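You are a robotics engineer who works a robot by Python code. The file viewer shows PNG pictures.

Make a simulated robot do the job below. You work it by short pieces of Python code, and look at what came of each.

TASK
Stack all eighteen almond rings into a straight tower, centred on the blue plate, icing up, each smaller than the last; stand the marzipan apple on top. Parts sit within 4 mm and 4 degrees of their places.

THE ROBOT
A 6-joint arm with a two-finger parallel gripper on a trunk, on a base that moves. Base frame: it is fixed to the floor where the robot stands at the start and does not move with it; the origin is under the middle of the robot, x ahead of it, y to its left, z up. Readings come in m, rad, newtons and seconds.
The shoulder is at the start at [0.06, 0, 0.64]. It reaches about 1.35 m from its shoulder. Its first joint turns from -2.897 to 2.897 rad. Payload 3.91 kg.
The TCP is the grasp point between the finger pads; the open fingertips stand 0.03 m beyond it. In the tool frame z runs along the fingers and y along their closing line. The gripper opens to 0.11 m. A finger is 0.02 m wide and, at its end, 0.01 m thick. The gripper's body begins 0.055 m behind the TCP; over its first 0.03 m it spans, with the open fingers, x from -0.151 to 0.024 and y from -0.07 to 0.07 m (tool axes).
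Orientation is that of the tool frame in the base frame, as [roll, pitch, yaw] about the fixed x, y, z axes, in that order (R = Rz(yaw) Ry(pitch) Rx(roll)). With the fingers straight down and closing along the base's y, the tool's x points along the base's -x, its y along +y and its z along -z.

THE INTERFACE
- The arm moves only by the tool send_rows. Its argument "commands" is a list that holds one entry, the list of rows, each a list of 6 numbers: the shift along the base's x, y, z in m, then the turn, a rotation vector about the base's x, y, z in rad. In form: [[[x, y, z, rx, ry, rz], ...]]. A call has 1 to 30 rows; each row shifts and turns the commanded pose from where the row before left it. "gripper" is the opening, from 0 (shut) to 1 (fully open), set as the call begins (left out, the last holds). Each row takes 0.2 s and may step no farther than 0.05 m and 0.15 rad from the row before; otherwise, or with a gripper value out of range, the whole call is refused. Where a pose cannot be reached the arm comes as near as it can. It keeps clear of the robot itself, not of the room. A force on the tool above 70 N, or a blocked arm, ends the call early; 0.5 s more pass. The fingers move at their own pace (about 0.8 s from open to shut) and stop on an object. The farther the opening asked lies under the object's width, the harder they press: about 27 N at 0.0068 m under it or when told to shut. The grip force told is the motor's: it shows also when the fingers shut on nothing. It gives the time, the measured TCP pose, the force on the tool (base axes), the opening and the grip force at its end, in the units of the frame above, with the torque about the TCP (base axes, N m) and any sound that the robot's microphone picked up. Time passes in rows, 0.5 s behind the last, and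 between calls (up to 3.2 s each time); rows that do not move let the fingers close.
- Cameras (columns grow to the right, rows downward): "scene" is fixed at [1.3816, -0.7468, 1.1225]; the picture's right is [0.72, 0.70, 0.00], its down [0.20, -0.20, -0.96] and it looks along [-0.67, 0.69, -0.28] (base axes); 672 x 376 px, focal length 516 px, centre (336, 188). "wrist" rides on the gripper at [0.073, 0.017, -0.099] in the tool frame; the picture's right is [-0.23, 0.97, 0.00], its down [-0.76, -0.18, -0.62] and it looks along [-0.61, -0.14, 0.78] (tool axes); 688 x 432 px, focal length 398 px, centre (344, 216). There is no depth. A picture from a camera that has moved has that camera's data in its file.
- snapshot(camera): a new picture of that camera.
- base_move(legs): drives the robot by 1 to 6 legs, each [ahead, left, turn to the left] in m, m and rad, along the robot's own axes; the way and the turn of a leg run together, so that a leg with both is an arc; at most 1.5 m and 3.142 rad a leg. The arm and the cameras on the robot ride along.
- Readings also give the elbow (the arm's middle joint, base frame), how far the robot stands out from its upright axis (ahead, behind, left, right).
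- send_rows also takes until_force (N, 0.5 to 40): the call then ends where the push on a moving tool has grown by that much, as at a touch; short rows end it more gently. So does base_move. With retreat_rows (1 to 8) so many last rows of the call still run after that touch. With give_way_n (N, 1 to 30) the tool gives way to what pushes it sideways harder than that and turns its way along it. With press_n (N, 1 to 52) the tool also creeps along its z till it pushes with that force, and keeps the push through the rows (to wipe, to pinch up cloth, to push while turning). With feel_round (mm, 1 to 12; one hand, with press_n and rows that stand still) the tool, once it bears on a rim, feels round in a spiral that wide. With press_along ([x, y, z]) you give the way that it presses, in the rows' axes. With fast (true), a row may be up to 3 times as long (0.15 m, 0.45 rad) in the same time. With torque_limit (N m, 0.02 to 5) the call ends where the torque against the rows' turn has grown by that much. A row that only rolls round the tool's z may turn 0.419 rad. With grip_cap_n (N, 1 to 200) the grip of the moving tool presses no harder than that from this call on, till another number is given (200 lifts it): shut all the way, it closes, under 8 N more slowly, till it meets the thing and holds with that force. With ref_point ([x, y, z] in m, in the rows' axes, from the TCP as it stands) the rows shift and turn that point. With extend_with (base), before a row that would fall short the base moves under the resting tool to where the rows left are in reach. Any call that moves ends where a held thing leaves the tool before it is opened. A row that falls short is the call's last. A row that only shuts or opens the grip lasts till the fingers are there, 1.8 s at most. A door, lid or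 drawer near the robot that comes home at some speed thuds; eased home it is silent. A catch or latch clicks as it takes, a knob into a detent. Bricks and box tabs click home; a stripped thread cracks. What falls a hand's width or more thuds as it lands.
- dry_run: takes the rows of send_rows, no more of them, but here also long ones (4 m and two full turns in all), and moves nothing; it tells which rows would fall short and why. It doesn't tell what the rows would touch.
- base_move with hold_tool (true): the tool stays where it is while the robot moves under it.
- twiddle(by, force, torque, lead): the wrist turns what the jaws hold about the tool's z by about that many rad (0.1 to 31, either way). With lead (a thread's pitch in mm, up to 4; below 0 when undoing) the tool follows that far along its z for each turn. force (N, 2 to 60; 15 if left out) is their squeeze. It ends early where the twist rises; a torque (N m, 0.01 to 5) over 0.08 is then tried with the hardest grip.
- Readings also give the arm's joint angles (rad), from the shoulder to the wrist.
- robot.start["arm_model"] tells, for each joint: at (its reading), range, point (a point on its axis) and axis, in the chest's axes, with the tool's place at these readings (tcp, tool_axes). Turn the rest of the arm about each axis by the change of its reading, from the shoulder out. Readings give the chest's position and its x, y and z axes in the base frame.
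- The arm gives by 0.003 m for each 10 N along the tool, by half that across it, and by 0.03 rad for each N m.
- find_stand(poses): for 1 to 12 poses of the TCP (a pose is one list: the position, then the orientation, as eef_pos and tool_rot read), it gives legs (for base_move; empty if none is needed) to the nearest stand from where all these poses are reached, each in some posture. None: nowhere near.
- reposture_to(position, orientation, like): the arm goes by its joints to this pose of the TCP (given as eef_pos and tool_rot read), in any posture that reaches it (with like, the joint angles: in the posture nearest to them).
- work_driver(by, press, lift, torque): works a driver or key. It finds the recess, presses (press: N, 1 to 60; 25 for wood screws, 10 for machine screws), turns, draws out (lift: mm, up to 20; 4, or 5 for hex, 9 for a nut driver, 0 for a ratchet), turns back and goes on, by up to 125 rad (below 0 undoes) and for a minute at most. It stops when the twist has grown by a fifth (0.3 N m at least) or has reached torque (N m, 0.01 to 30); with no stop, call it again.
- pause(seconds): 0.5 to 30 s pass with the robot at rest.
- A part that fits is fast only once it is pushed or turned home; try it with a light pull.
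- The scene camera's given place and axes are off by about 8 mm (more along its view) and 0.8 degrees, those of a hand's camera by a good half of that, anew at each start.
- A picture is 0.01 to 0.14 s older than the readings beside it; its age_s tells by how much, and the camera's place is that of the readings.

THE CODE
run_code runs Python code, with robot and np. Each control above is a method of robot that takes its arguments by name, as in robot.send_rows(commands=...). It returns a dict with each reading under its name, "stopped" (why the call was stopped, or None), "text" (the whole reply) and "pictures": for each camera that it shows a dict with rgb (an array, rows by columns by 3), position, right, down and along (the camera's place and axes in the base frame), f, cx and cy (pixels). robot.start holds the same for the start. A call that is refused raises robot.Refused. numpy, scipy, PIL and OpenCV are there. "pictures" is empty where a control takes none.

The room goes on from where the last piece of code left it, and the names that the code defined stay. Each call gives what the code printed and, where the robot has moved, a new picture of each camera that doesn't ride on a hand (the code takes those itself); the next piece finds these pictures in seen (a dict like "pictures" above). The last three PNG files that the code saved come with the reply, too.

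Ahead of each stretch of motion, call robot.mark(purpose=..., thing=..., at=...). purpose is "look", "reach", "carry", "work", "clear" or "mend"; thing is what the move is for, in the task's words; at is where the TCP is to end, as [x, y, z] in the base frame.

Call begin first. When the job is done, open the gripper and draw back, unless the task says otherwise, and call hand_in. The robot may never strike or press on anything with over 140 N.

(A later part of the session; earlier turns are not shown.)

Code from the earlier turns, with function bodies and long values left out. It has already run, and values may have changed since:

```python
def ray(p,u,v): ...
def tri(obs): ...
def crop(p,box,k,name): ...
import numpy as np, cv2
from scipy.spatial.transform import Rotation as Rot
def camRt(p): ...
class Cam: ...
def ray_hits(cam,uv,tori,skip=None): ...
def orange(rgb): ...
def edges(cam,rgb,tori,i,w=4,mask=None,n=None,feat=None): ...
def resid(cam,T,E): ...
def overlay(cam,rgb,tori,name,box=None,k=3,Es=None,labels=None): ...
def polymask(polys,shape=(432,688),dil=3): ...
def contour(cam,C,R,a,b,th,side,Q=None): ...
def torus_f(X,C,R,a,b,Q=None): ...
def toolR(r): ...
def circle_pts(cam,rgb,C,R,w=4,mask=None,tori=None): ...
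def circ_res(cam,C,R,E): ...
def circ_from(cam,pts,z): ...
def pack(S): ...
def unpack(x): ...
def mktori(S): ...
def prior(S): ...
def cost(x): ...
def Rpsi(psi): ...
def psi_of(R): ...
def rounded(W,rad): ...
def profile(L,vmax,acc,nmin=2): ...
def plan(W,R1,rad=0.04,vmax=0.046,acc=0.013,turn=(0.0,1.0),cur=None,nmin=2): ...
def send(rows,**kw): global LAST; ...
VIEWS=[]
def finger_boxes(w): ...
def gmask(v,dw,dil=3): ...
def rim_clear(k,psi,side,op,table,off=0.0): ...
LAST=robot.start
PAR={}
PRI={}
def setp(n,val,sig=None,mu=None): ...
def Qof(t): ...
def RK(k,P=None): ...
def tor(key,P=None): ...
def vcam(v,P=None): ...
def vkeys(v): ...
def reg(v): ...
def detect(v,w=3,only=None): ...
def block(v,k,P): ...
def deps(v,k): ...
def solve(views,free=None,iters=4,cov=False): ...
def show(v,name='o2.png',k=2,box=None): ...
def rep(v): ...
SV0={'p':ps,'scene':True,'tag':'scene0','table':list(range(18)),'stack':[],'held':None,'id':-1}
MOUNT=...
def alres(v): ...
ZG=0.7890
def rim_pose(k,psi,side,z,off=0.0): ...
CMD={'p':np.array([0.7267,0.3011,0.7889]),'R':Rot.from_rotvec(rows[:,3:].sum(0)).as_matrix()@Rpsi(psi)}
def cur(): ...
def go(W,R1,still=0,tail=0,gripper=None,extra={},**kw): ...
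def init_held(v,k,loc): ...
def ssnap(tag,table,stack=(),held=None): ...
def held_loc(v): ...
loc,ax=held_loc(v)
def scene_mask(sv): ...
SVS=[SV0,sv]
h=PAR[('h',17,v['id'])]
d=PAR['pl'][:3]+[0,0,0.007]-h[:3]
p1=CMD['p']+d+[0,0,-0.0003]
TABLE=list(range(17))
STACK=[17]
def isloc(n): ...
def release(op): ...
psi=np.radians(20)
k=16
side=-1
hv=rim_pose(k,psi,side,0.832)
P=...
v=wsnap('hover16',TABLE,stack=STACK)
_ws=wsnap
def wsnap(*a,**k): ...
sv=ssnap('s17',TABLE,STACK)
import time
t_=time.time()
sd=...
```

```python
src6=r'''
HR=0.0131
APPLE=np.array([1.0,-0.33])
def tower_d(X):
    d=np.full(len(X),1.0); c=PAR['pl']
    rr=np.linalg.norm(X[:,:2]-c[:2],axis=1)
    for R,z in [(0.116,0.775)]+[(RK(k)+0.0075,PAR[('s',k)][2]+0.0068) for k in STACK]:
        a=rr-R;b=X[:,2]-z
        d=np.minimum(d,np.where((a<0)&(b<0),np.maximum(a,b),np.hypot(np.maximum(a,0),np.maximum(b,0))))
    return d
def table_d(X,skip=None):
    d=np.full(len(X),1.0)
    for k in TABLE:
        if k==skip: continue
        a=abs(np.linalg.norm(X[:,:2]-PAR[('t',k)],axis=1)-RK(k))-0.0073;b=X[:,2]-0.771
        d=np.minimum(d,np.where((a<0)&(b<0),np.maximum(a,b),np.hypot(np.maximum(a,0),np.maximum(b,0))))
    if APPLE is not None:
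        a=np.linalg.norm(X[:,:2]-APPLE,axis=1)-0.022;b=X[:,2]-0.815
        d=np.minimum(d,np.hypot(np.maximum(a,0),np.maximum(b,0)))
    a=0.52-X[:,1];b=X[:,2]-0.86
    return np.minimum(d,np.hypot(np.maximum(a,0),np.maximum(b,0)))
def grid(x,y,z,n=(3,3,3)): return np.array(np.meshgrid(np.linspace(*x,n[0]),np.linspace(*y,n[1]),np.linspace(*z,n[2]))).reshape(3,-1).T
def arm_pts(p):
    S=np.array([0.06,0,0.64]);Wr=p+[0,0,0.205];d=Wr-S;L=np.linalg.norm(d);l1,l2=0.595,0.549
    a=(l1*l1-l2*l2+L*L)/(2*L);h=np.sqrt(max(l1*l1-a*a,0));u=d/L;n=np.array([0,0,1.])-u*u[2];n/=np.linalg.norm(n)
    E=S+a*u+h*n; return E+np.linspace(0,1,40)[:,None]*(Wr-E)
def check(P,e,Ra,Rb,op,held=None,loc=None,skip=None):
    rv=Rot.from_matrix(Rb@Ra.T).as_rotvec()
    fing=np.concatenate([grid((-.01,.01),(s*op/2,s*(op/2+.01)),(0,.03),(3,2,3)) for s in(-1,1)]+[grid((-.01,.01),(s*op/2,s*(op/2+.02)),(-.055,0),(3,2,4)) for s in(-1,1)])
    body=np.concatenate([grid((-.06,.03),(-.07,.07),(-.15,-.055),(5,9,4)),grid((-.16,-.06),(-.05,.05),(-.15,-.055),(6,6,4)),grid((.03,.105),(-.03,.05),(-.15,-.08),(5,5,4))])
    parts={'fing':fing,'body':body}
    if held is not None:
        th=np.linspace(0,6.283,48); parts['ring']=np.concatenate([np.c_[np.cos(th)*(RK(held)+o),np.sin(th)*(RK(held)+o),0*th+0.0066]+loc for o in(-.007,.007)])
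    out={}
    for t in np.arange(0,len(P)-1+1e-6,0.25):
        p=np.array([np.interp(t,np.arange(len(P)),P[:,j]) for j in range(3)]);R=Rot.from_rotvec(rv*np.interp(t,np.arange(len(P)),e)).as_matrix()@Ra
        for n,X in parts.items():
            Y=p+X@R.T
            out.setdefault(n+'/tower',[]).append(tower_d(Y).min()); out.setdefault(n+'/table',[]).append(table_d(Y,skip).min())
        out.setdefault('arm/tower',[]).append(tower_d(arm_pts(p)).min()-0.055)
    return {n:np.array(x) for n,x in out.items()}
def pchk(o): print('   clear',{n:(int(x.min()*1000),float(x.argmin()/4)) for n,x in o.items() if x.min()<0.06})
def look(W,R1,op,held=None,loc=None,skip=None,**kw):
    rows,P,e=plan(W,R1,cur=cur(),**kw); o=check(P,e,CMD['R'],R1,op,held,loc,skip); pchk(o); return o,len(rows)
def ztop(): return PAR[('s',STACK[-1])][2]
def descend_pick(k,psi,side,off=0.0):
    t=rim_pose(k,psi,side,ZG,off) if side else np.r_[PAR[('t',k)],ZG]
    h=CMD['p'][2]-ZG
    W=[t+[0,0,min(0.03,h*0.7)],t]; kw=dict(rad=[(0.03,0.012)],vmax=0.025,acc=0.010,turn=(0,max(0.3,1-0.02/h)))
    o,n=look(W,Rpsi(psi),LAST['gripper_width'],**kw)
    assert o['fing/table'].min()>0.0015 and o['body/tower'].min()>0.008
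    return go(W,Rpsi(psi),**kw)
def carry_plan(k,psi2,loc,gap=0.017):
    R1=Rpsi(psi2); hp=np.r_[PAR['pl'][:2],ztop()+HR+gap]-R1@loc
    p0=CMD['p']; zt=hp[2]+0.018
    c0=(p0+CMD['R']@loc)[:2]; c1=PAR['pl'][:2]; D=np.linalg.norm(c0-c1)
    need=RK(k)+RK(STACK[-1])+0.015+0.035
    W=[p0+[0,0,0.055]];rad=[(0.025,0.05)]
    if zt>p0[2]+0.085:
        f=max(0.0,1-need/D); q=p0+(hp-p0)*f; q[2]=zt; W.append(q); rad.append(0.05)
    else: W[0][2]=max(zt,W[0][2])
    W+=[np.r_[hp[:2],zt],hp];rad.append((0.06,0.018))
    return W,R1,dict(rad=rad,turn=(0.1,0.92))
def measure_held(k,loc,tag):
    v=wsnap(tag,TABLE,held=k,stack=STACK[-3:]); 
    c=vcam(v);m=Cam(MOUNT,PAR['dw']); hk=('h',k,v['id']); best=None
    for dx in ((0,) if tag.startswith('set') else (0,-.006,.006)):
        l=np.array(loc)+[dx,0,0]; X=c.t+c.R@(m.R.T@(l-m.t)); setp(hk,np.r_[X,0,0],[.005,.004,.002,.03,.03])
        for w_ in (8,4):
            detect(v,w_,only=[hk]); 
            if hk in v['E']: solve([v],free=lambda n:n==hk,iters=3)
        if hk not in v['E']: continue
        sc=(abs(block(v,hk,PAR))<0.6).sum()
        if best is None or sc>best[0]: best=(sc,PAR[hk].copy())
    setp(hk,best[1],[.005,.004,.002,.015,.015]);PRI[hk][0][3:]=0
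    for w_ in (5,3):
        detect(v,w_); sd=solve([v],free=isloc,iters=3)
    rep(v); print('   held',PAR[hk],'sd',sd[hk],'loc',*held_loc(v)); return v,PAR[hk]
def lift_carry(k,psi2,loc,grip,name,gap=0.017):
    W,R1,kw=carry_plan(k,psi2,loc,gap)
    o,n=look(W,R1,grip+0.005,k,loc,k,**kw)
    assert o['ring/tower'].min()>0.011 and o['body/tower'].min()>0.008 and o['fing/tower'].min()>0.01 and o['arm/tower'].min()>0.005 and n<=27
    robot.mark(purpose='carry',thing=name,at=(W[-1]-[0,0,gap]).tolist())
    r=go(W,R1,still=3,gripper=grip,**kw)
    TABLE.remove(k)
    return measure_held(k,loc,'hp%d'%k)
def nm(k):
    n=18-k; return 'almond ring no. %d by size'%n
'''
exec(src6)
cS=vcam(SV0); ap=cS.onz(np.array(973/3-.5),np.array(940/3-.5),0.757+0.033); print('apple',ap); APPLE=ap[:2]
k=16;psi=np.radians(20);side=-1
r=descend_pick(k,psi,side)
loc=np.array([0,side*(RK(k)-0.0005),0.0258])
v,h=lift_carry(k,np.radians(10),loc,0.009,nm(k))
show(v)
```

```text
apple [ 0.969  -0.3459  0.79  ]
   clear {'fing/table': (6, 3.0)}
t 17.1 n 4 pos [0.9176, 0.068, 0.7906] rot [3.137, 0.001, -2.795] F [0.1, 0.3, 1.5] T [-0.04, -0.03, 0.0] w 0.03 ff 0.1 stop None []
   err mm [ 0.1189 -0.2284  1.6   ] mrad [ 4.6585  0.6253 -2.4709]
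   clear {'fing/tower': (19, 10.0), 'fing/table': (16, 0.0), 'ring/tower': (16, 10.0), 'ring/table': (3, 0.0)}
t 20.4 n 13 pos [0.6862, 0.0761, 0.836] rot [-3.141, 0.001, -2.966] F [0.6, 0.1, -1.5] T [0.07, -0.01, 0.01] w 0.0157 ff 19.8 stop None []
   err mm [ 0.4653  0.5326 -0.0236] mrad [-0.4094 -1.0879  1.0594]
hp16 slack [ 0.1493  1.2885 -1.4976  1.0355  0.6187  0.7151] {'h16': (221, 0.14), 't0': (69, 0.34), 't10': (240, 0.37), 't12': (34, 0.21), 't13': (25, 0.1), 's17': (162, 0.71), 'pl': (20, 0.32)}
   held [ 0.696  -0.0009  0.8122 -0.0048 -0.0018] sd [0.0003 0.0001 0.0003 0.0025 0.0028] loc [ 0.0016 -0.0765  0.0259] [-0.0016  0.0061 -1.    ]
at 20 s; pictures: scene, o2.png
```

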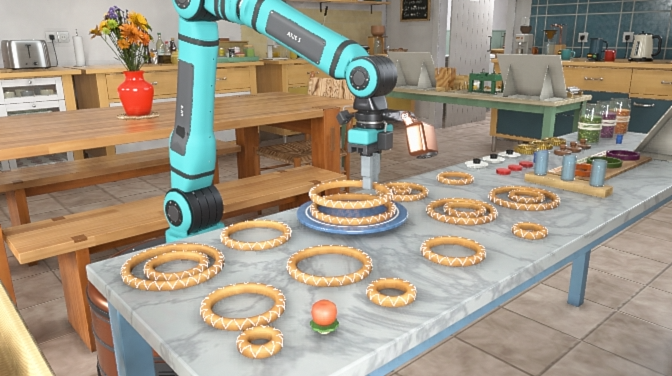

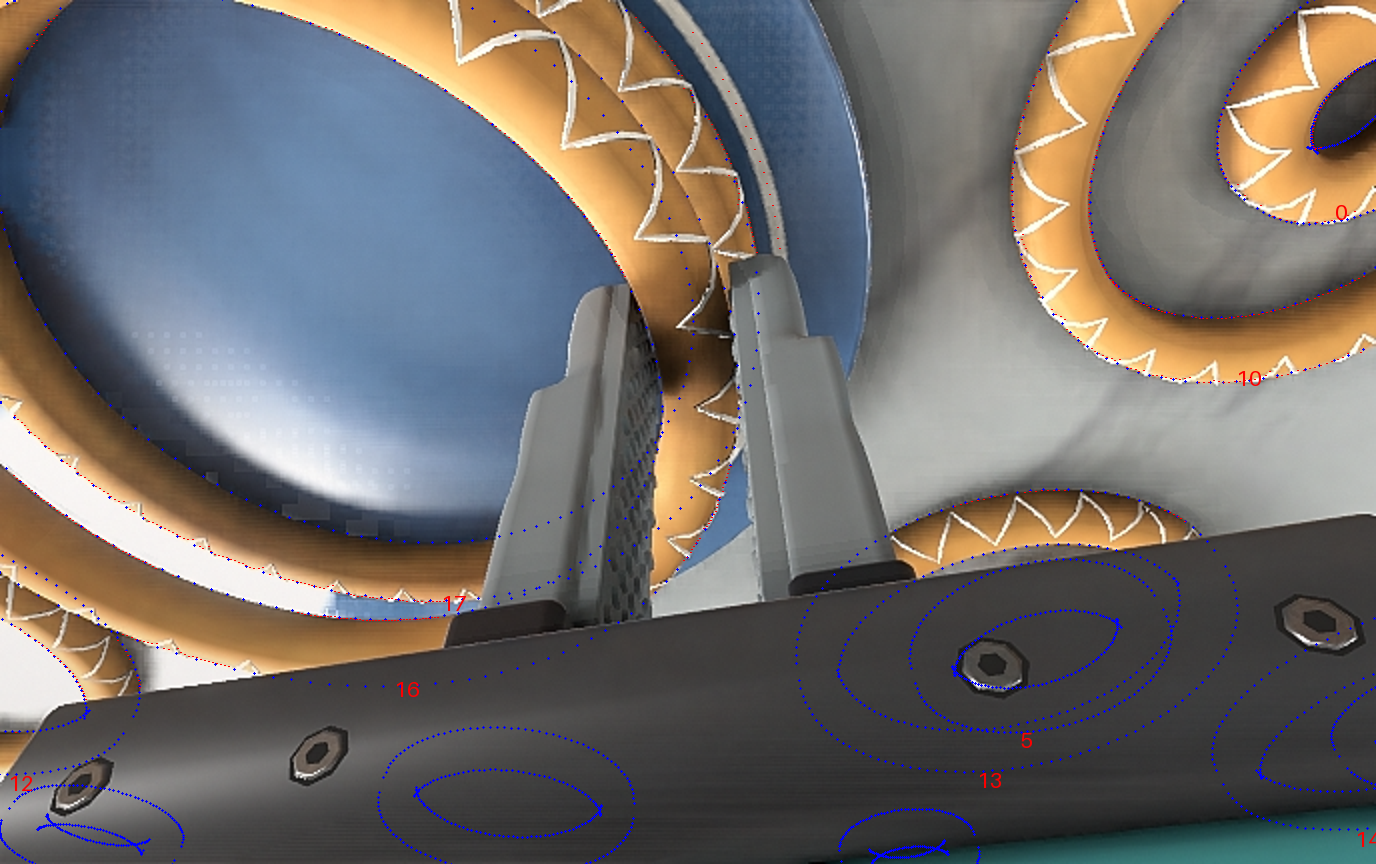

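```python
def scene_add(tag,held=None,only=None):
    sv=ssnap(tag,TABLE,STACK,held); scene_mask(sv)
    ks=[('s',k) for k in STACK]+([('h',held,sv['id'])] if held is not None else [])+['pl']
    detect(sv,2,only=ks); SVS.append(sv); return sv
sv=scene_add('s_hp16',16)
for it in range(2):
    detect(v,3); sd=solve(SVS+VIEWS,iters=2)
for n in ['zc','shape','dw','ds','bias','pl',('s',17),('h',16,v['id'])]: print(n,PAR[n],sd[n])
for x in VIEWS: rep(x)
rep(sv)
def truetool(v):
    c=vcam(v);m=Cam(MOUNT,PAR['dw']);R=c.R@m.R.T; return c.t-R@m.t,R
print(truetool(v)[0],CMD['p'],v['r']['eef_pos'],Cam(v['p']).t-CMD['R']@MOUNT['position'])
show(sv,'o1.png',8,(280,160,430,250))
```

```text
zc [0.7636] [0.0007]
shape [0.0172 0.0037 0.0071 0.0064 1.3037] [0.     0.     0.     0.0001 0.0218]
dw [-0.0022 -0.0015  0.0031  0.0009  0.0106 -0.0037] [0.0004 0.0004 0.0007 0.0008 0.0009 0.001 ]
ds [ 0.0015  0.0001 -0.     -0.0018 -0.0052  0.0081] [0.0016 0.001  0.0015 0.0007 0.0014 0.0006]
bias [-0.1971 -0.2853] [0.0381 0.0648]
pl [0.699  0.0003 0.7744 0.0945] [0.0005 0.0004 0.0007 0.0001]
('s', 17) [ 0.6991  0.0019  0.7796  0.0013 -0.0011] [0.0005 0.0004 0.0007 0.0016 0.0019]
('h', 16, 8) [ 0.6963 -0.0011  0.8111 -0.0058 -0.0044] [0.0006 0.0004 0.0007 0.0024 0.0025]
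start slack [-0.3214 -0.0635  0.2001 -0.1264  0.4067 -0.7829] {'t0': (107, 0.31), 't5': (83, 0.15), 't6': (111, 0.19), 't10': (314, 0.23), 't13': (142, 0.16), 't17': (288, 0.18), 'pl': (128, 0.19)}
hover17 slack [ 0.1542 -0.26    0.0784  0.2388  0.4133 -0.323 ] {'t0': (20, 0.2), 't5': (119, 0.16), 't6': (294, 0.15), 't10': (202, 0.14), 't13': (198, 0.19), 't14': (37, 0.09), 't16': (16, 0.31), 't17': (345, 0.12)}
at17 slack [-0.9686 -0.2652 -0.1315 -0.3508 -0.3933 -0.4222] {'t0': (23, 0.1), 't5': (43, 0.2), 't6': (272, 0.29), 't10': (230, 0.19), 't13': (62, 0.19), 't17': (221, 0.17)}
lift17 slack [ 0.8052 -0.4245  1.1079  0.3215 -0.1066  0.5588] {'t5': (187, 0.18), 't6': (286, 0.18), 't10': (190, 0.13), 't13': (229, 0.2), 't14': (11, 0.14), 't16': (18, 0.26), 'h17': (138, 0.12), 't0': (12, 0.14)}
hp17 slack [-0.2163 -0.5441 -0.0908  0.0471 -0.4138  0.3209] {'t11': (109, 0.18), 't12': (169, 0.14), 'h17': (121, 0.1), 'pl': (19, 0.28)}
set17 slack [ 0.2908  0.1831 -0.8538 -0.0313  0.1241 -0.3878] {'t11': (80, 0.24), 't12': (123, 0.07), 'h17': (118, 0.1), 'pl': (18, 0.5)}
rel17 slack [ 0.3384  0.4055 -0.37   -0.2227 -0.0998  0.2325] {'t11': (80, 0.25), 't12': (106, 0.14), 's17': (206, 0.2), 'pl': (33, 0.24)}
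hover16 slack [-0.3486  0.3103  0.7193  0.1493  0.4058  0.0618] {'t2': (44, 0.22), 't5': (104, 0.19), 't8': (303, 0.23), 't13': (228, 0.22), 't16': (343, 0.21)}
hp16 slack [ 0.2437  0.789  -0.8839 -0.0349  0.0922  0.6779] {'h16': (221, 0.14), 't0': (69, 0.27), 't10': (241, 0.22), 't12': (33, 0.1), 't13': (27, 0.1), 's17': (158, 0.26), 'pl': (20, 0.14)}
s_hp16 slack None {'s17': (152, 0.27), 'h16': (58, 0.41), 'pl': (80, 0.11)}
[0.684  0.0747 0.8374] [0.6857 0.0756 0.836 ] [0.6862, 0.0761, 0.836] [0.6836 0.0742 0.836 ]
at 20 s; pictures: o1.png
```

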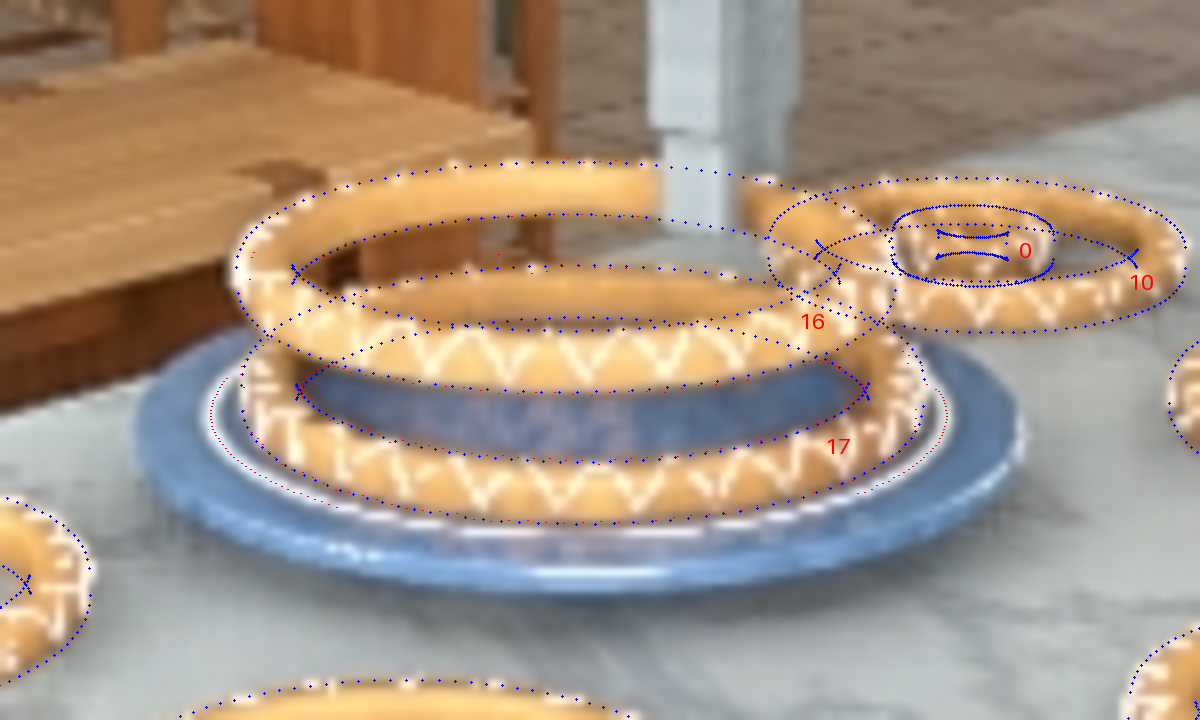

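```python
def axis_target():
    return 0.7*PAR['pl'][:2]+0.3*PAR[('s',STACK[-1])][:2]
def set_down(k,v,dz=0.0):
    h=PAR[('h',k,v['id'])]; loc,ax=held_loc(v); goal=np.r_[axis_target(),ztop()+HR+dz]
    drel=goal-h[:3]; dabs=goal-(CMD['p']+CMD['R']@loc); d=(drel+dabs)/2
    print('   drel',drel*1000,'dabs',dabs*1000)
    assert np.linalg.norm(d[:2])<0.012 and -0.03<d[2]<-0.010 and np.linalg.norm(drel-dabs)<0.005 and np.hypot(h[3],h[4])<0.04
    p1=CMD['p']+d
    r=go([p1+[0,0,0.007],p1],CMD['R'],rad=0.005,vmax=0.008,acc=0.005)
    v2,h2=measure_held(k,loc,'set%d'%k); print('   off goal mm',(h2[:3]-goal)*1000)
    return v2,h2
v,h=set_down(16,v); show(v)
```

```text
drel [  2.6646   1.9334 -18.4032] dabs [  1.2661   1.1449 -17.0362]
t 21.6 n 4 pos [0.6875, 0.0759, 0.8188] rot [-3.141, 0.001, -2.966] F [0.1, 0.1, -0.6] T [0.05, 0.02, 0.01] w 0.0157 ff 19.8 stop None []
   err mm [-0.2    -1.2066  0.4961] mrad [-0.4094 -1.0879  1.0594]
set16 slack [ 0.029   0.023  -0.5855  0.1429  0.5065 -0.8949] {'h16': (148, 0.12), 't0': (32, 0.28), 't10': (226, 0.23), 's17': (44, 0.29), 'pl': (17, 0.31)}
   held [ 0.6987  0.0003  0.7926 -0.0026 -0.0028] sd [0.0004 0.0002 0.0005 0.0028 0.0061] loc [ 0.0015 -0.0768  0.0262] [-0.0014  0.0048 -1.    ]
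   off goal mm [-0.2907 -0.491  -0.0914]
at 22 s; pictures: scene, o2.png
```

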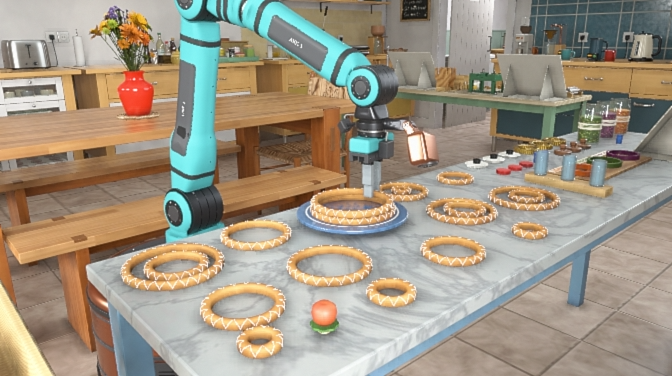

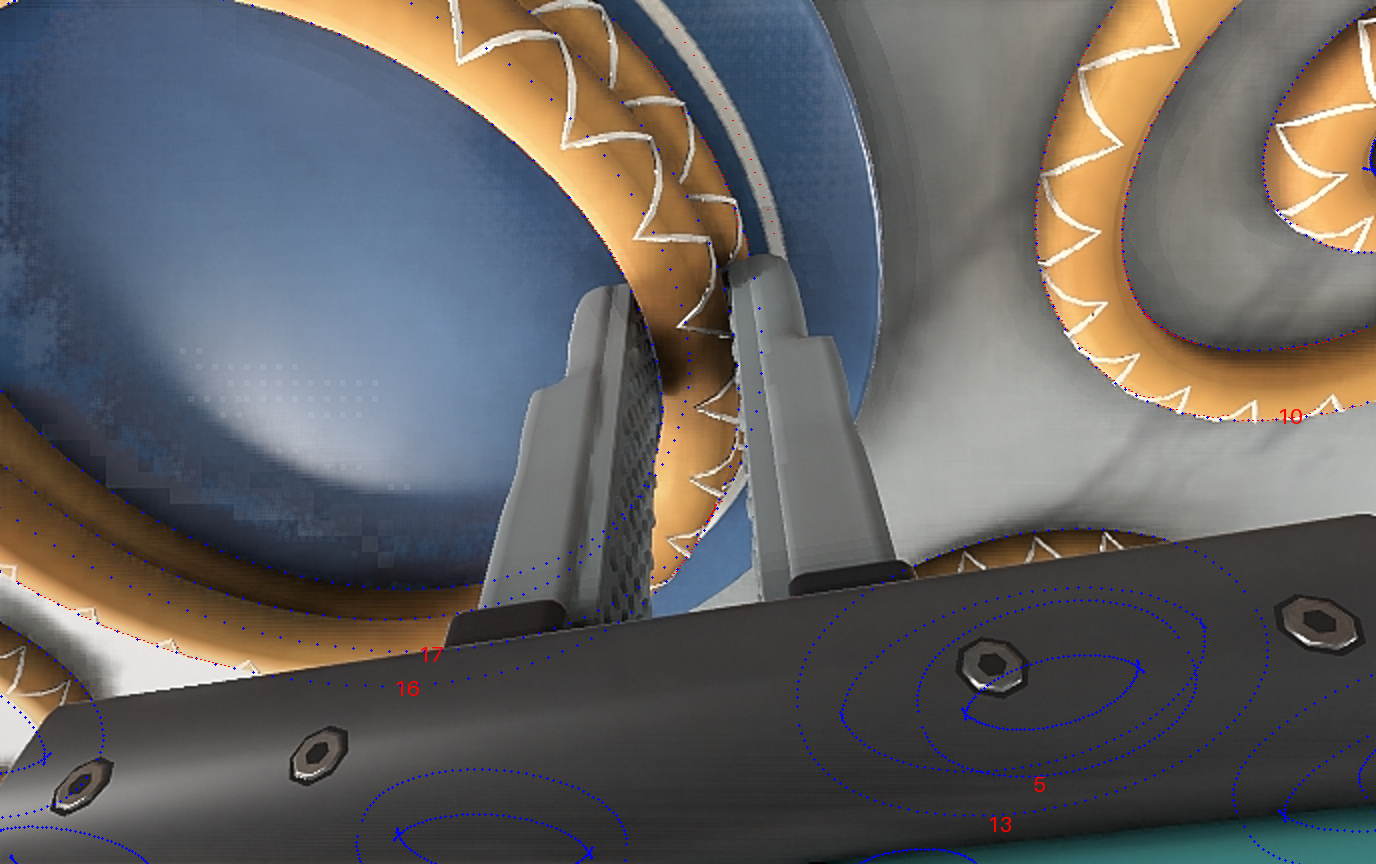

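```python
def let_go(k,v,op,name):
    h=PAR[('h',k,v['id'])]
    robot.mark(purpose='clear',thing=name,at=(CMD['p']+[0,0,0.03]).tolist())
    r=send(np.zeros((1,6)),gripper=op/0.11)
    setp(('s',k),np.r_[h[:2],ztop()+HR,0,0],[.0015,.0015,.0015,.004,.004]); STACK.append(k)
    v=wsnap('rel%d'%k,TABLE,stack=STACK[-3:])
    for w_ in (5,3):
        detect(v,w_); sd=solve([v],free=lambda n:isloc(n) or n==('s',k),iters=3)
    rep(v);print('   placed',PAR[('s',k)],'pitch',PAR[('s',k)][2]-PAR[('s',STACK[-2])][2]); return v
def reach_plan(k,psi,side,zh=0.832):
    hv=rim_pose(k,psi,side,zh) if side else np.r_[PAR[('t',k)],zh]
    p0=CMD['p']; zt=p0[2]+0.04
    W=[p0+[0,0,0.04]]; rad=[(0.022,0.04)]
    if zt>zh+0.07:
        u=(hv-p0)[:2];D=np.linalg.norm(u);u/=D
        s=np.linspace(0,D,200); far=np.linalg.norm(p0[:2]+s[:,None]*u-PAR['pl'][:2],axis=1)>RK(STACK[-1])+0.065
        s1=s[np.argmax(far)] if far.any() else D*0.7
        W.append(np.r_[p0[:2]+u*max(s1,0.04),zt]);rad.append(0.05)
        W.append(hv+[0,0,0.04]);rad.append((0.07,0.04))
    else:
        W[0][2]=max(zt,zh+0.02);W.append(np.r_[hv[:2],zh+0.025]);rad.append((0.06,0.025))
    W.append(hv); return W,Rpsi(psi),dict(rad=rad,turn=(0.1,0.92))
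def reach(k,psi,side,op,zh=0.832,plan_=None):
    W,R1,kw=plan_ or reach_plan(k,psi,side,zh)
    o,n=look(W,R1,op,**kw)
    assert o['fing/tower'][10:].min()>0.011 and o['body/tower'].min()>0.010 and o['arm/tower'].min()>0.005 and o['fing/table'].min()>0.01 and n<=30
    robot.mark(purpose='reach',thing=nm(k),at=[W[-1][0],W[-1][1],ZG])
    r=go(W,R1,gripper=op if abs(op-LAST['gripper_width'])>0.003 else None,**kw)
    v=wsnap('hover%d'%k,TABLE,stack=STACK[-2:])
    sv=scene_add('s_after%d'%STACK[-1])
    for w_ in (9,5):
        detect(v,w_); solve([v],free=lambda n:isinstance(n,tuple) and n[0]=='t',iters=2)
    detect(v,3); sd=solve(SVS+VIEWS,iters=2)
    rep(v);rep(sv)
    for n in ['zc','pl',('s',STACK[-1]),('t',k)]: print('  ',n,PAR[n],sd[n])
    return v,sv
def rim_clear(k,psi,side,op,off=0.0):
    y=np.array([-np.sin(psi),np.cos(psi)]);x=np.array([np.cos(psi),np.sin(psi)])
    t=PAR[('t',k)]-side*y*(RK(k)+off); out=[]
    for s in (side,-side):
        pts=np.array([t+s*y*a+x*b for a in(op/2,op/2+.01) for b in np.linspace(-.01,.01,5)])
        for J in ([k],[j for j in TABLE if j!=k]):
            out.append(round(1000*min([(abs(np.linalg.norm(pts-PAR[('t',j)],axis=1)-RK(j))-0.0075).min() for j in J]+[1]),1))
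    return [float(o) for o in out]
v=let_go(16,v,0.028,nm(16))
v,sv=reach(15,np.radians(-50),1,0.028)
print(PAR[('t',7)])
for p in range(-90,-10,10): print(p,rim_clear(15,np.radians(p),1,0.028,0.001))
show(v)
```

```text
t 22.6 n 1 pos [0.687, 0.0768, 0.8186] rot [-3.141, -0.001, -2.966] F [0.9, -0.1, -0.3] T [0.0, 0.02, 0.01] w 0.0278 ff 0.0 stop None []
rel16 slack [ 0.1047 -0.0765 -0.2763  0.0273  0.3132 -0.9692] {'t0': (33, 0.24), 't10': (252, 0.25), 's17': (78, 0.25), 's16': (224, 0.21), 'pl': (24, 0.38)}
   placed [ 0.6983  0.0006  0.792  -0.0009  0.0005] pitch 0.012420795663267592
   clear {'fing/tower': (-10, 0.0), 'fing/table': (31, 16.0)}
t 27.2 n 16 pos [0.5926, -0.4252, 0.8342] rot [-3.141, -0.001, 2.274] F [-0.9, 0.4, 0.0] T [0.0, -0.04, 0.0] w 0.0278 ff 0.1 stop None []
   err mm [ 0.2598 -1.0718  2.2   ] mrad [0.3823 1.0978 5.0723]
hover15 slack [-0.0368 -0.7351  0.0996  0.5045 -0.2182 -0.3097] {'t7': (253, 0.19), 't15': (236, 0.14)}
s_after16 slack None {'s17': (103, 0.15), 's16': (66, 0.33), 'pl': (74, 0.1)}
   zc [0.7638] [0.0006]
   pl [0.699  0.     0.7745 0.0946] [0.0004 0.0004 0.0006 0.0001]
   ('s', 16) [ 0.6984  0.0002  0.7921 -0.0011 -0.0001] [0.0005 0.0004 0.0006 0.002  0.003 ]
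   ('t', 15) [ 0.6491 -0.378 ] [0.0006 0.0005]
[ 0.655 -0.376]
-90 [4.7, 5.4, 7.5, 43.4]
-80 [4.7, 5.6, 7.5, 43.6]
-70 [4.7, 5.7, 7.5, 43.7]
-60 [4.7, 5.6, 7.5, 43.6]
-50 [4.7, 5.3, 7.5, 43.3]
-40 [4.7, 4.8, 7.5, 42.8]
-30 [4.7, 4.2, 7.5, 42.2]
-20 [4.7, 3.4, 7.5, 41.4]
at 27 s; pictures: scene, o2.png
```

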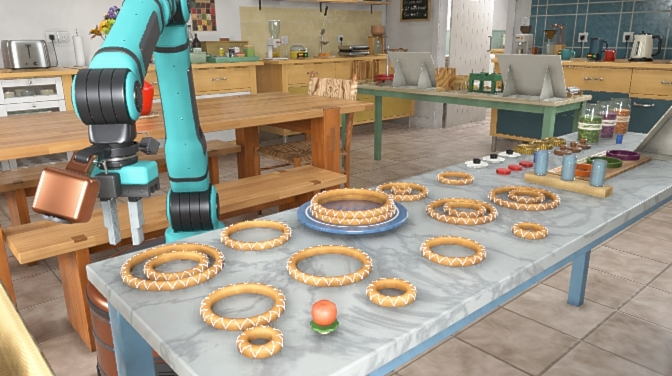

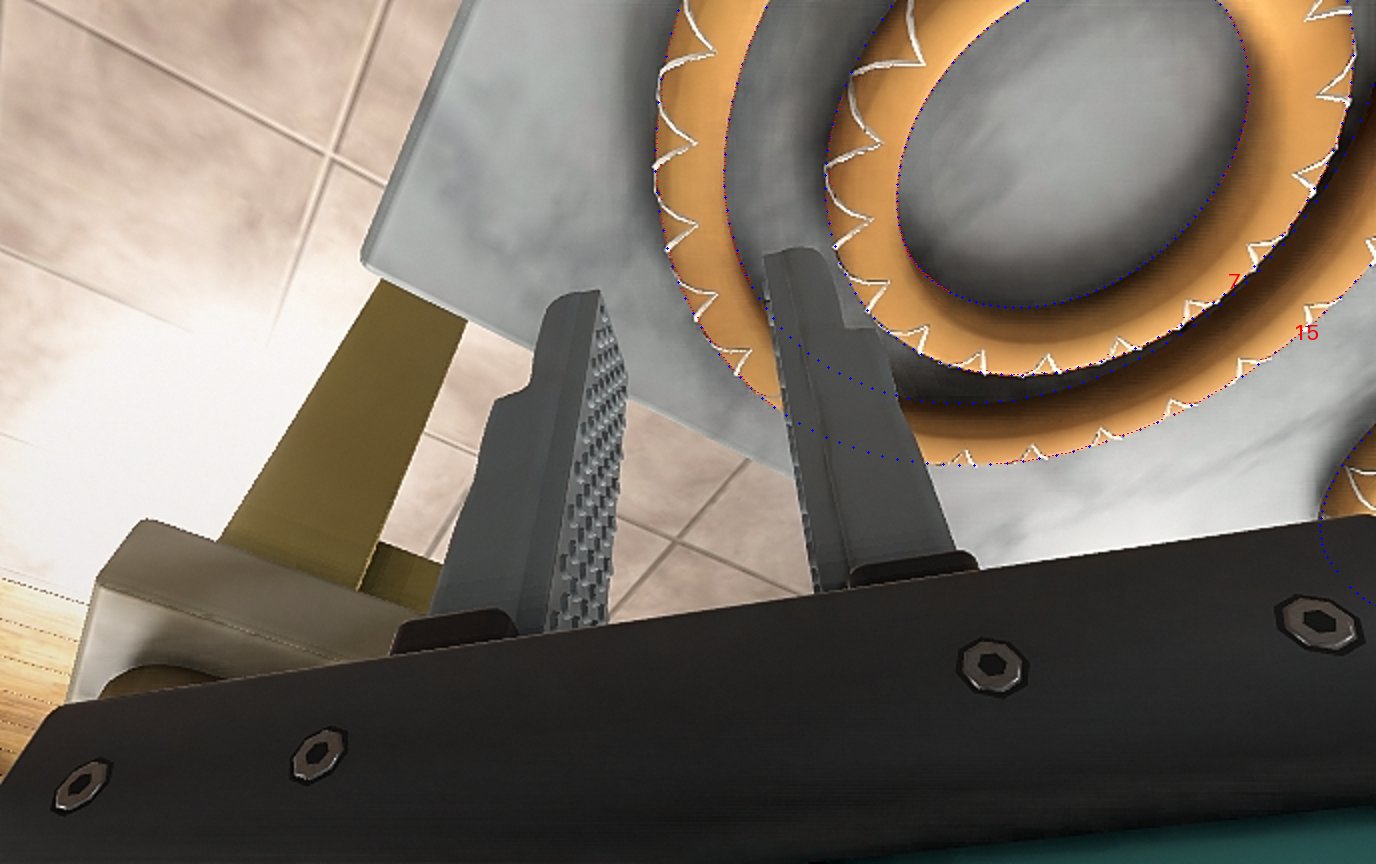

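```python
HR=0.0126
k=15;psi=np.radians(-50);side=1
r=descend_pick(k,psi,side,0.0008)
loc=np.array([0,side*(RK(k)-0.0005),0.0260])
v,h=lift_carry(k,np.radians(-15),loc,0.009,nm(k))
show(v)
```

```text
clear {'fing/table': (4, 3.0)}
t 28.4 n 4 pos [0.5934, -0.4276, 0.7914] rot [-3.141, -0.001, 2.274] F [2.6, -0.2, 1.7] T [-0.03, -0.13, 0.01] w 0.0277 ff 0.2 stop None []
   err mm [ 1.068 -1.946  2.4  ] mrad [0.3823 1.0978 5.0723]
   clear {'fing/tower': (18, 13.0), 'fing/table': (12, 0.0), 'ring/tower': (16, 13.0), 'ring/table': (8, 0.0)}
t 32.4 n 16 pos [0.6794, -0.0715, 0.8493] rot [3.141, 0.0, 2.876] F [-0.7, 0.4, -0.2] T [-0.06, -0.01, 0.01] w 0.0154 ff 27.2 stop None []
   err mm [-0.693  -1.1351  1.5783] mrad [ 0.5722 -0.1545 -3.7933]
hp15 slack [-1.0691  0.8962 -0.8154  0.164  -0.1211 -0.0366] {'h15': (165, 0.09), 't11': (263, 0.29), 's17': (103, 0.08), 's16': (76, 0.16), 'pl': (22, 0.27), 't12': (8, 0.22)}
   held [ 0.6962 -0.0003  0.8225  0.0006 -0.0037] sd [0.0005 0.0003 0.0006 0.0054 0.0045] loc [0.0017 0.073  0.0264] [ 0.0022 -0.0034 -1.    ]
at 32 s; pictures: scene, o2.png
```

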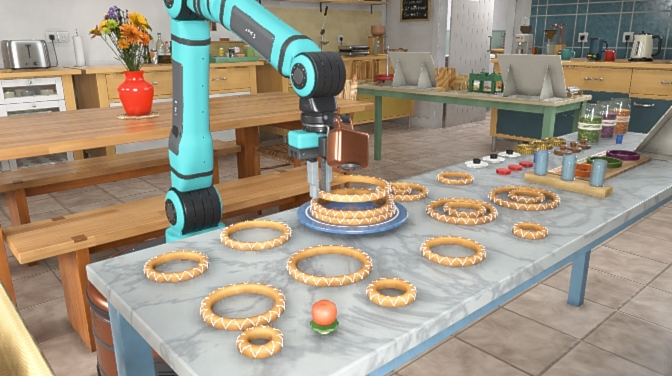

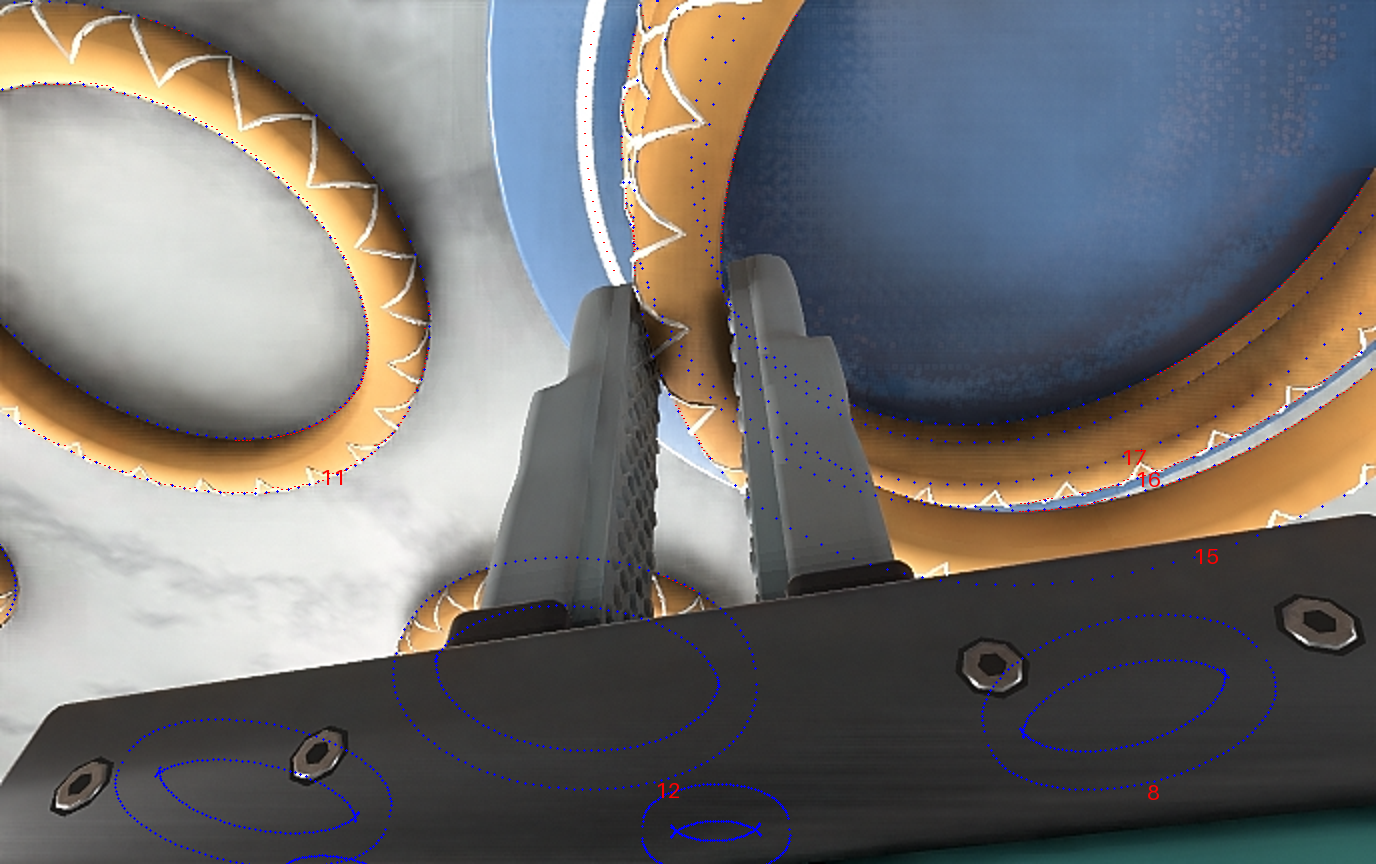

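```python
ZG=0.7910
v,h=set_down(15,v,dz=0.0006); show(v)
```

```text
drel [  2.5976   0.366  -17.2213] dabs [  1.4158  -0.5332 -15.9563]
t 33.6 n 4 pos [0.6825, -0.0728, 0.8321] rot [3.141, 0.0, 2.876] F [-0.5, -0.6, -0.7] T [-0.08, 0.05, 0.0] w 0.0154 ff 26.7 stop None []
   err mm [ 0.4003 -2.3515  0.9671] mrad [ 0.5722 -0.1545 -3.7933]
set15 slack [ 0.1015 -0.081   0.0863  0.6084  0.4721  0.2084] {'h15': (74, 0.11), 't11': (249, 0.25), 's17': (57, 0.23), 'pl': (20, 0.43)}
   held [ 0.6984 -0.0006  0.8049  0.0003 -0.0003] sd [0.0007 0.0004 0.0011 0.0083 0.0122] loc [0.0018 0.0731 0.0266] [-0.0016 -0.0013 -1.    ]
   off goal mm [-0.4235 -0.6848 -0.4702]
at 34 s; pictures: scene, o2.png
```

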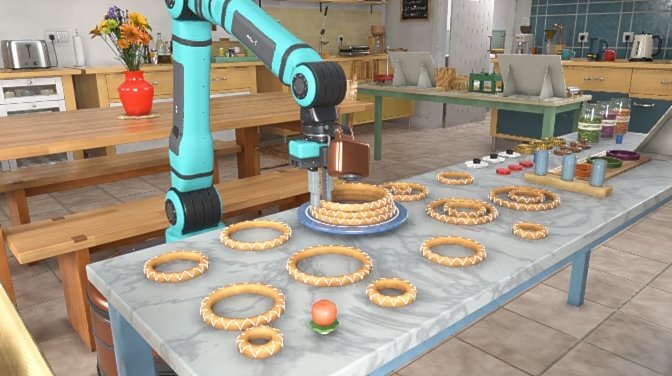

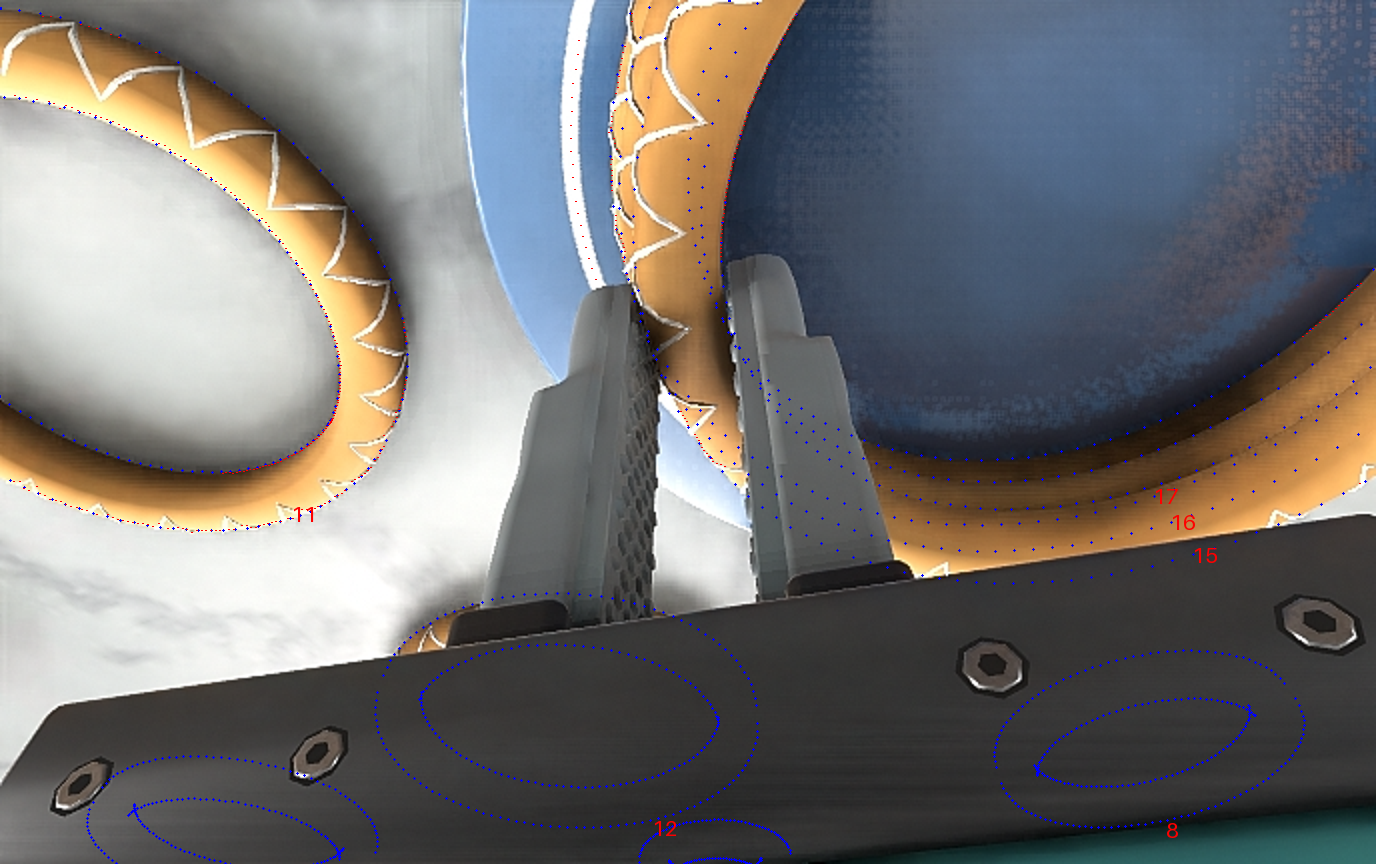

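```python
v=let_go(15,v,0.030,nm(15))
v,sv=reach(14,np.radians(12),1,0.030)
print(PAR[('t',4)])
for p in range(-10,40,10): print(p,rim_clear(14,np.radians(p),1,0.030,0.0))
show(v);show(sv,'o1.png',8,(280,160,430,250))
```

```text
t 34.2 n 1 pos [0.6825, -0.0704, 0.8313] rot [3.141, -0.001, 2.876] F [0.0, -0.4, 0.1] T [0.01, 0.04, -0.01] w 0.0303 ff 0.0 stop None []
rel15 slack [ 0.2915 -0.5929  0.7846 -0.1103  0.3623 -0.1922] {'t11': (238, 0.19), 's17': (58, 0.3), 's16': (31, 0.41), 's15': (128, 0.12), 'pl': (22, 0.26)}
   placed [ 0.6983  0.0002  0.8045 -0.0001 -0.0006] pitch 0.012352595118078624
   clear {'fing/tower': (-10, 0.0), 'fing/table': (31, 14.0)}
t 38.2 n 14 pos [0.917, 0.285, 0.833] rot [3.142, -0.001, -2.933] F [0.4, -0.2, -0.5] T [0.01, -0.02, -0.01] w 0.0303 ff 0.1 stop None []
   err mm [-1.0879 -0.8255  1.    ] mrad [-0.606   0.8937 -0.8467]
hover14 slack [ 0.7114 -0.4523  0.1947  0.2666  0.198  -0.0736] {'t2': (164, 0.24), 't4': (339, 0.15), 't5': (91, 0.17), 't13': (187, 0.16), 't14': (368, 0.15)}
s_after15 slack None {'s17': (78, 0.11), 's15': (30, 0.41), 'pl': (75, 0.1)}
   zc [0.7637] [0.0005]
   pl [ 0.699  -0.0001  0.7745  0.0946] [0.0004 0.0003 0.0005 0.0001]
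   ('s', 15) [ 0.6982  0.0002  0.8045  0.     -0.0003] [0.0005 0.0004 0.0006 0.0031 0.0033]
   ('t', 14) [0.9038 0.3538] [0.0005 0.0005]
[0.9044 0.366 ]
-10 [6.6, 17.0, 7.5, 15.6]
0 [6.6, 17.1, 7.5, 19.4]
10 [6.6, 16.8, 7.5, 28.3]
20 [6.6, 16.1, 7.5, 40.9]
30 [6.6, 15.2, 7.5, 55.2]
at 38 s; pictures: scene, o2.png, o1.png
```

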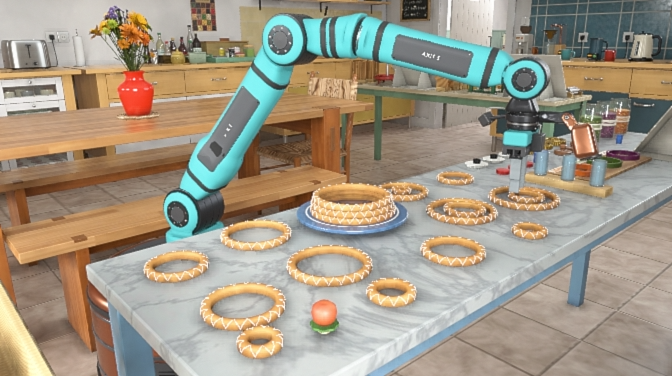

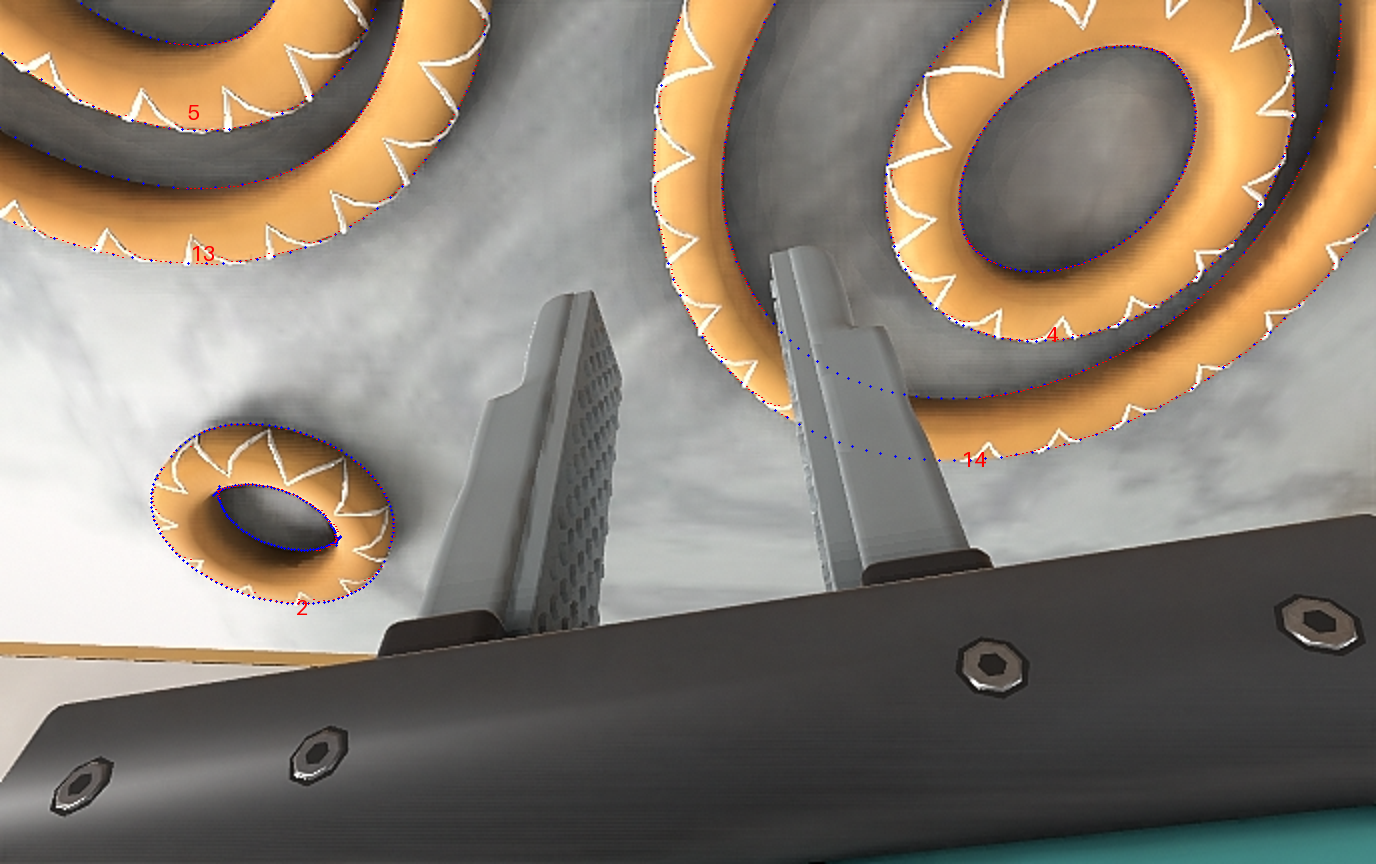

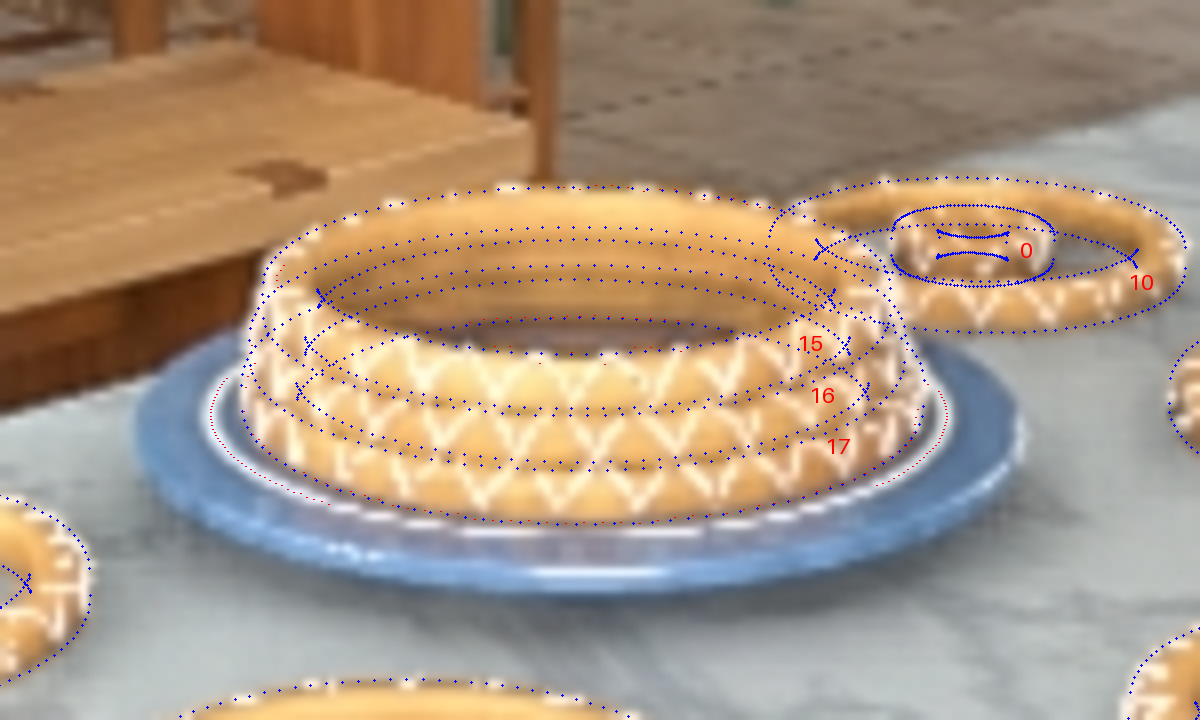

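```python
HR=0.0125
exec(src6[src6.index('def measure_held'):src6.index('def lift_carry')].replace('STACK[-3:]','STACK'))
def let_go(k,v,op,name):
    h=PAR[('h',k,v['id'])]
    robot.mark(purpose='clear',thing=name,at=(CMD['p']+[0,0,0.03]).tolist())
    r=send(np.zeros((1,6)),gripper=op/0.11)
    setp(('s',k),np.r_[h[:2],ztop()+HR,0,0],[.0015,.0015,.0007,.004,.004]); STACK.append(k)
    v=wsnap('rel%d'%k,TABLE,stack=STACK)
    for w_ in (5,3):
        detect(v,w_); sd=solve([v],free=lambda n:isloc(n) or n==('s',k),iters=3)
    rep(v);print('   placed',PAR[('s',k)],'pitch',PAR[('s',k)][2]-PAR[('s',STACK[-2])][2]); return v
k=14;psi=np.radians(12);side=1
r=descend_pick(k,psi,side,0.0)
loc=np.array([0,side*(RK(k)-0.0002),0.0275])
v,h=lift_carry(k,np.radians(3),loc,0.0095,nm(k))
show(v,'o1.png')
v,h=set_down(k,v,dz=0.0002); show(v)
```

```text
clear {'fing/table': (6, 3.0)}
t 39.5 n 4 pos [0.92, 0.285, 0.7916] rot [3.142, -0.001, -2.933] F [-0.5, -0.5, -0.1] T [0.02, 0.01, 0.02] w 0.0303 ff 0.1 stop None []
   err mm [ 1.7608 -0.78    0.6   ] mrad [-0.606   0.8937 -0.8467]
   clear {'fing/tower': (20, 14.0), 'fing/table': (24, 0.0), 'ring/tower': (16, 14.0), 'ring/table': (10, 0.0)}
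t 44.3 n 17 pos [0.7033, -0.0695, 0.8618] rot [-3.141, -0.002, -3.091] F [-1.0, 0.6, -0.8] T [-0.01, 0.01, 0.01] w 0.0147 ff 18.5 stop None []
   err mm [ 0.6824 -0.1412  0.2729] mrad [-0.6948  1.9669 -1.7666]
hp14 slack [-0.2229  0.398  -1.1672 -0.4711 -0.7931  0.5727] {'h14': (80, 0.1), 't9': (48, 0.4), 't11': (159, 0.18), 't12': (195, 0.2), 's17': (137, 0.09), 's16': (9, 0.33), 'pl': (25, 0.19), 't13': (8, 0.58)}
   held [ 0.6944 -0.0013  0.8331  0.0014 -0.0042] sd [0.0007 0.0002 0.001  0.0072 0.0117] loc [0.0029 0.069  0.0283] [ 0.0049 -0.001  -1.    ]
   drel [  4.3545   1.259  -15.8428] dabs [  2.6849   0.659  -16.0384]
t 45.5 n 4 pos [0.7058, -0.0686, 0.8462] rot [3.141, -0.002, -3.091] F [0.3, 0.1, -0.1] T [-0.04, 0.0, -0.02] w 0.0147 ff 19.2 stop None []
   err mm [-0.3373 -0.2002  0.6135] mrad [ 0.489   2.0278 -1.7678]
set14 slack [-0.2424 -0.3439 -0.3198  0.0923 -0.9058  0.1205] {'h14': (84, 0.08), 't9': (19, 0.5), 't11': (152, 0.15), 't12': (185, 0.15), 's17': (39, 0.57), 's16': (8, 0.54), 'pl': (21, 0.2)}
   held [ 0.6981 -0.0004  0.8184  0.0013 -0.0013] sd [0.0007 0.0002 0.0011 0.0063 0.0126] loc [0.0032 0.069  0.0278] [ 0.0016 -0.0005 -1.    ]
   off goal mm [-0.6546 -0.3569  1.1393]
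at 46 s; pictures: scene, o1.png, o2.png
```

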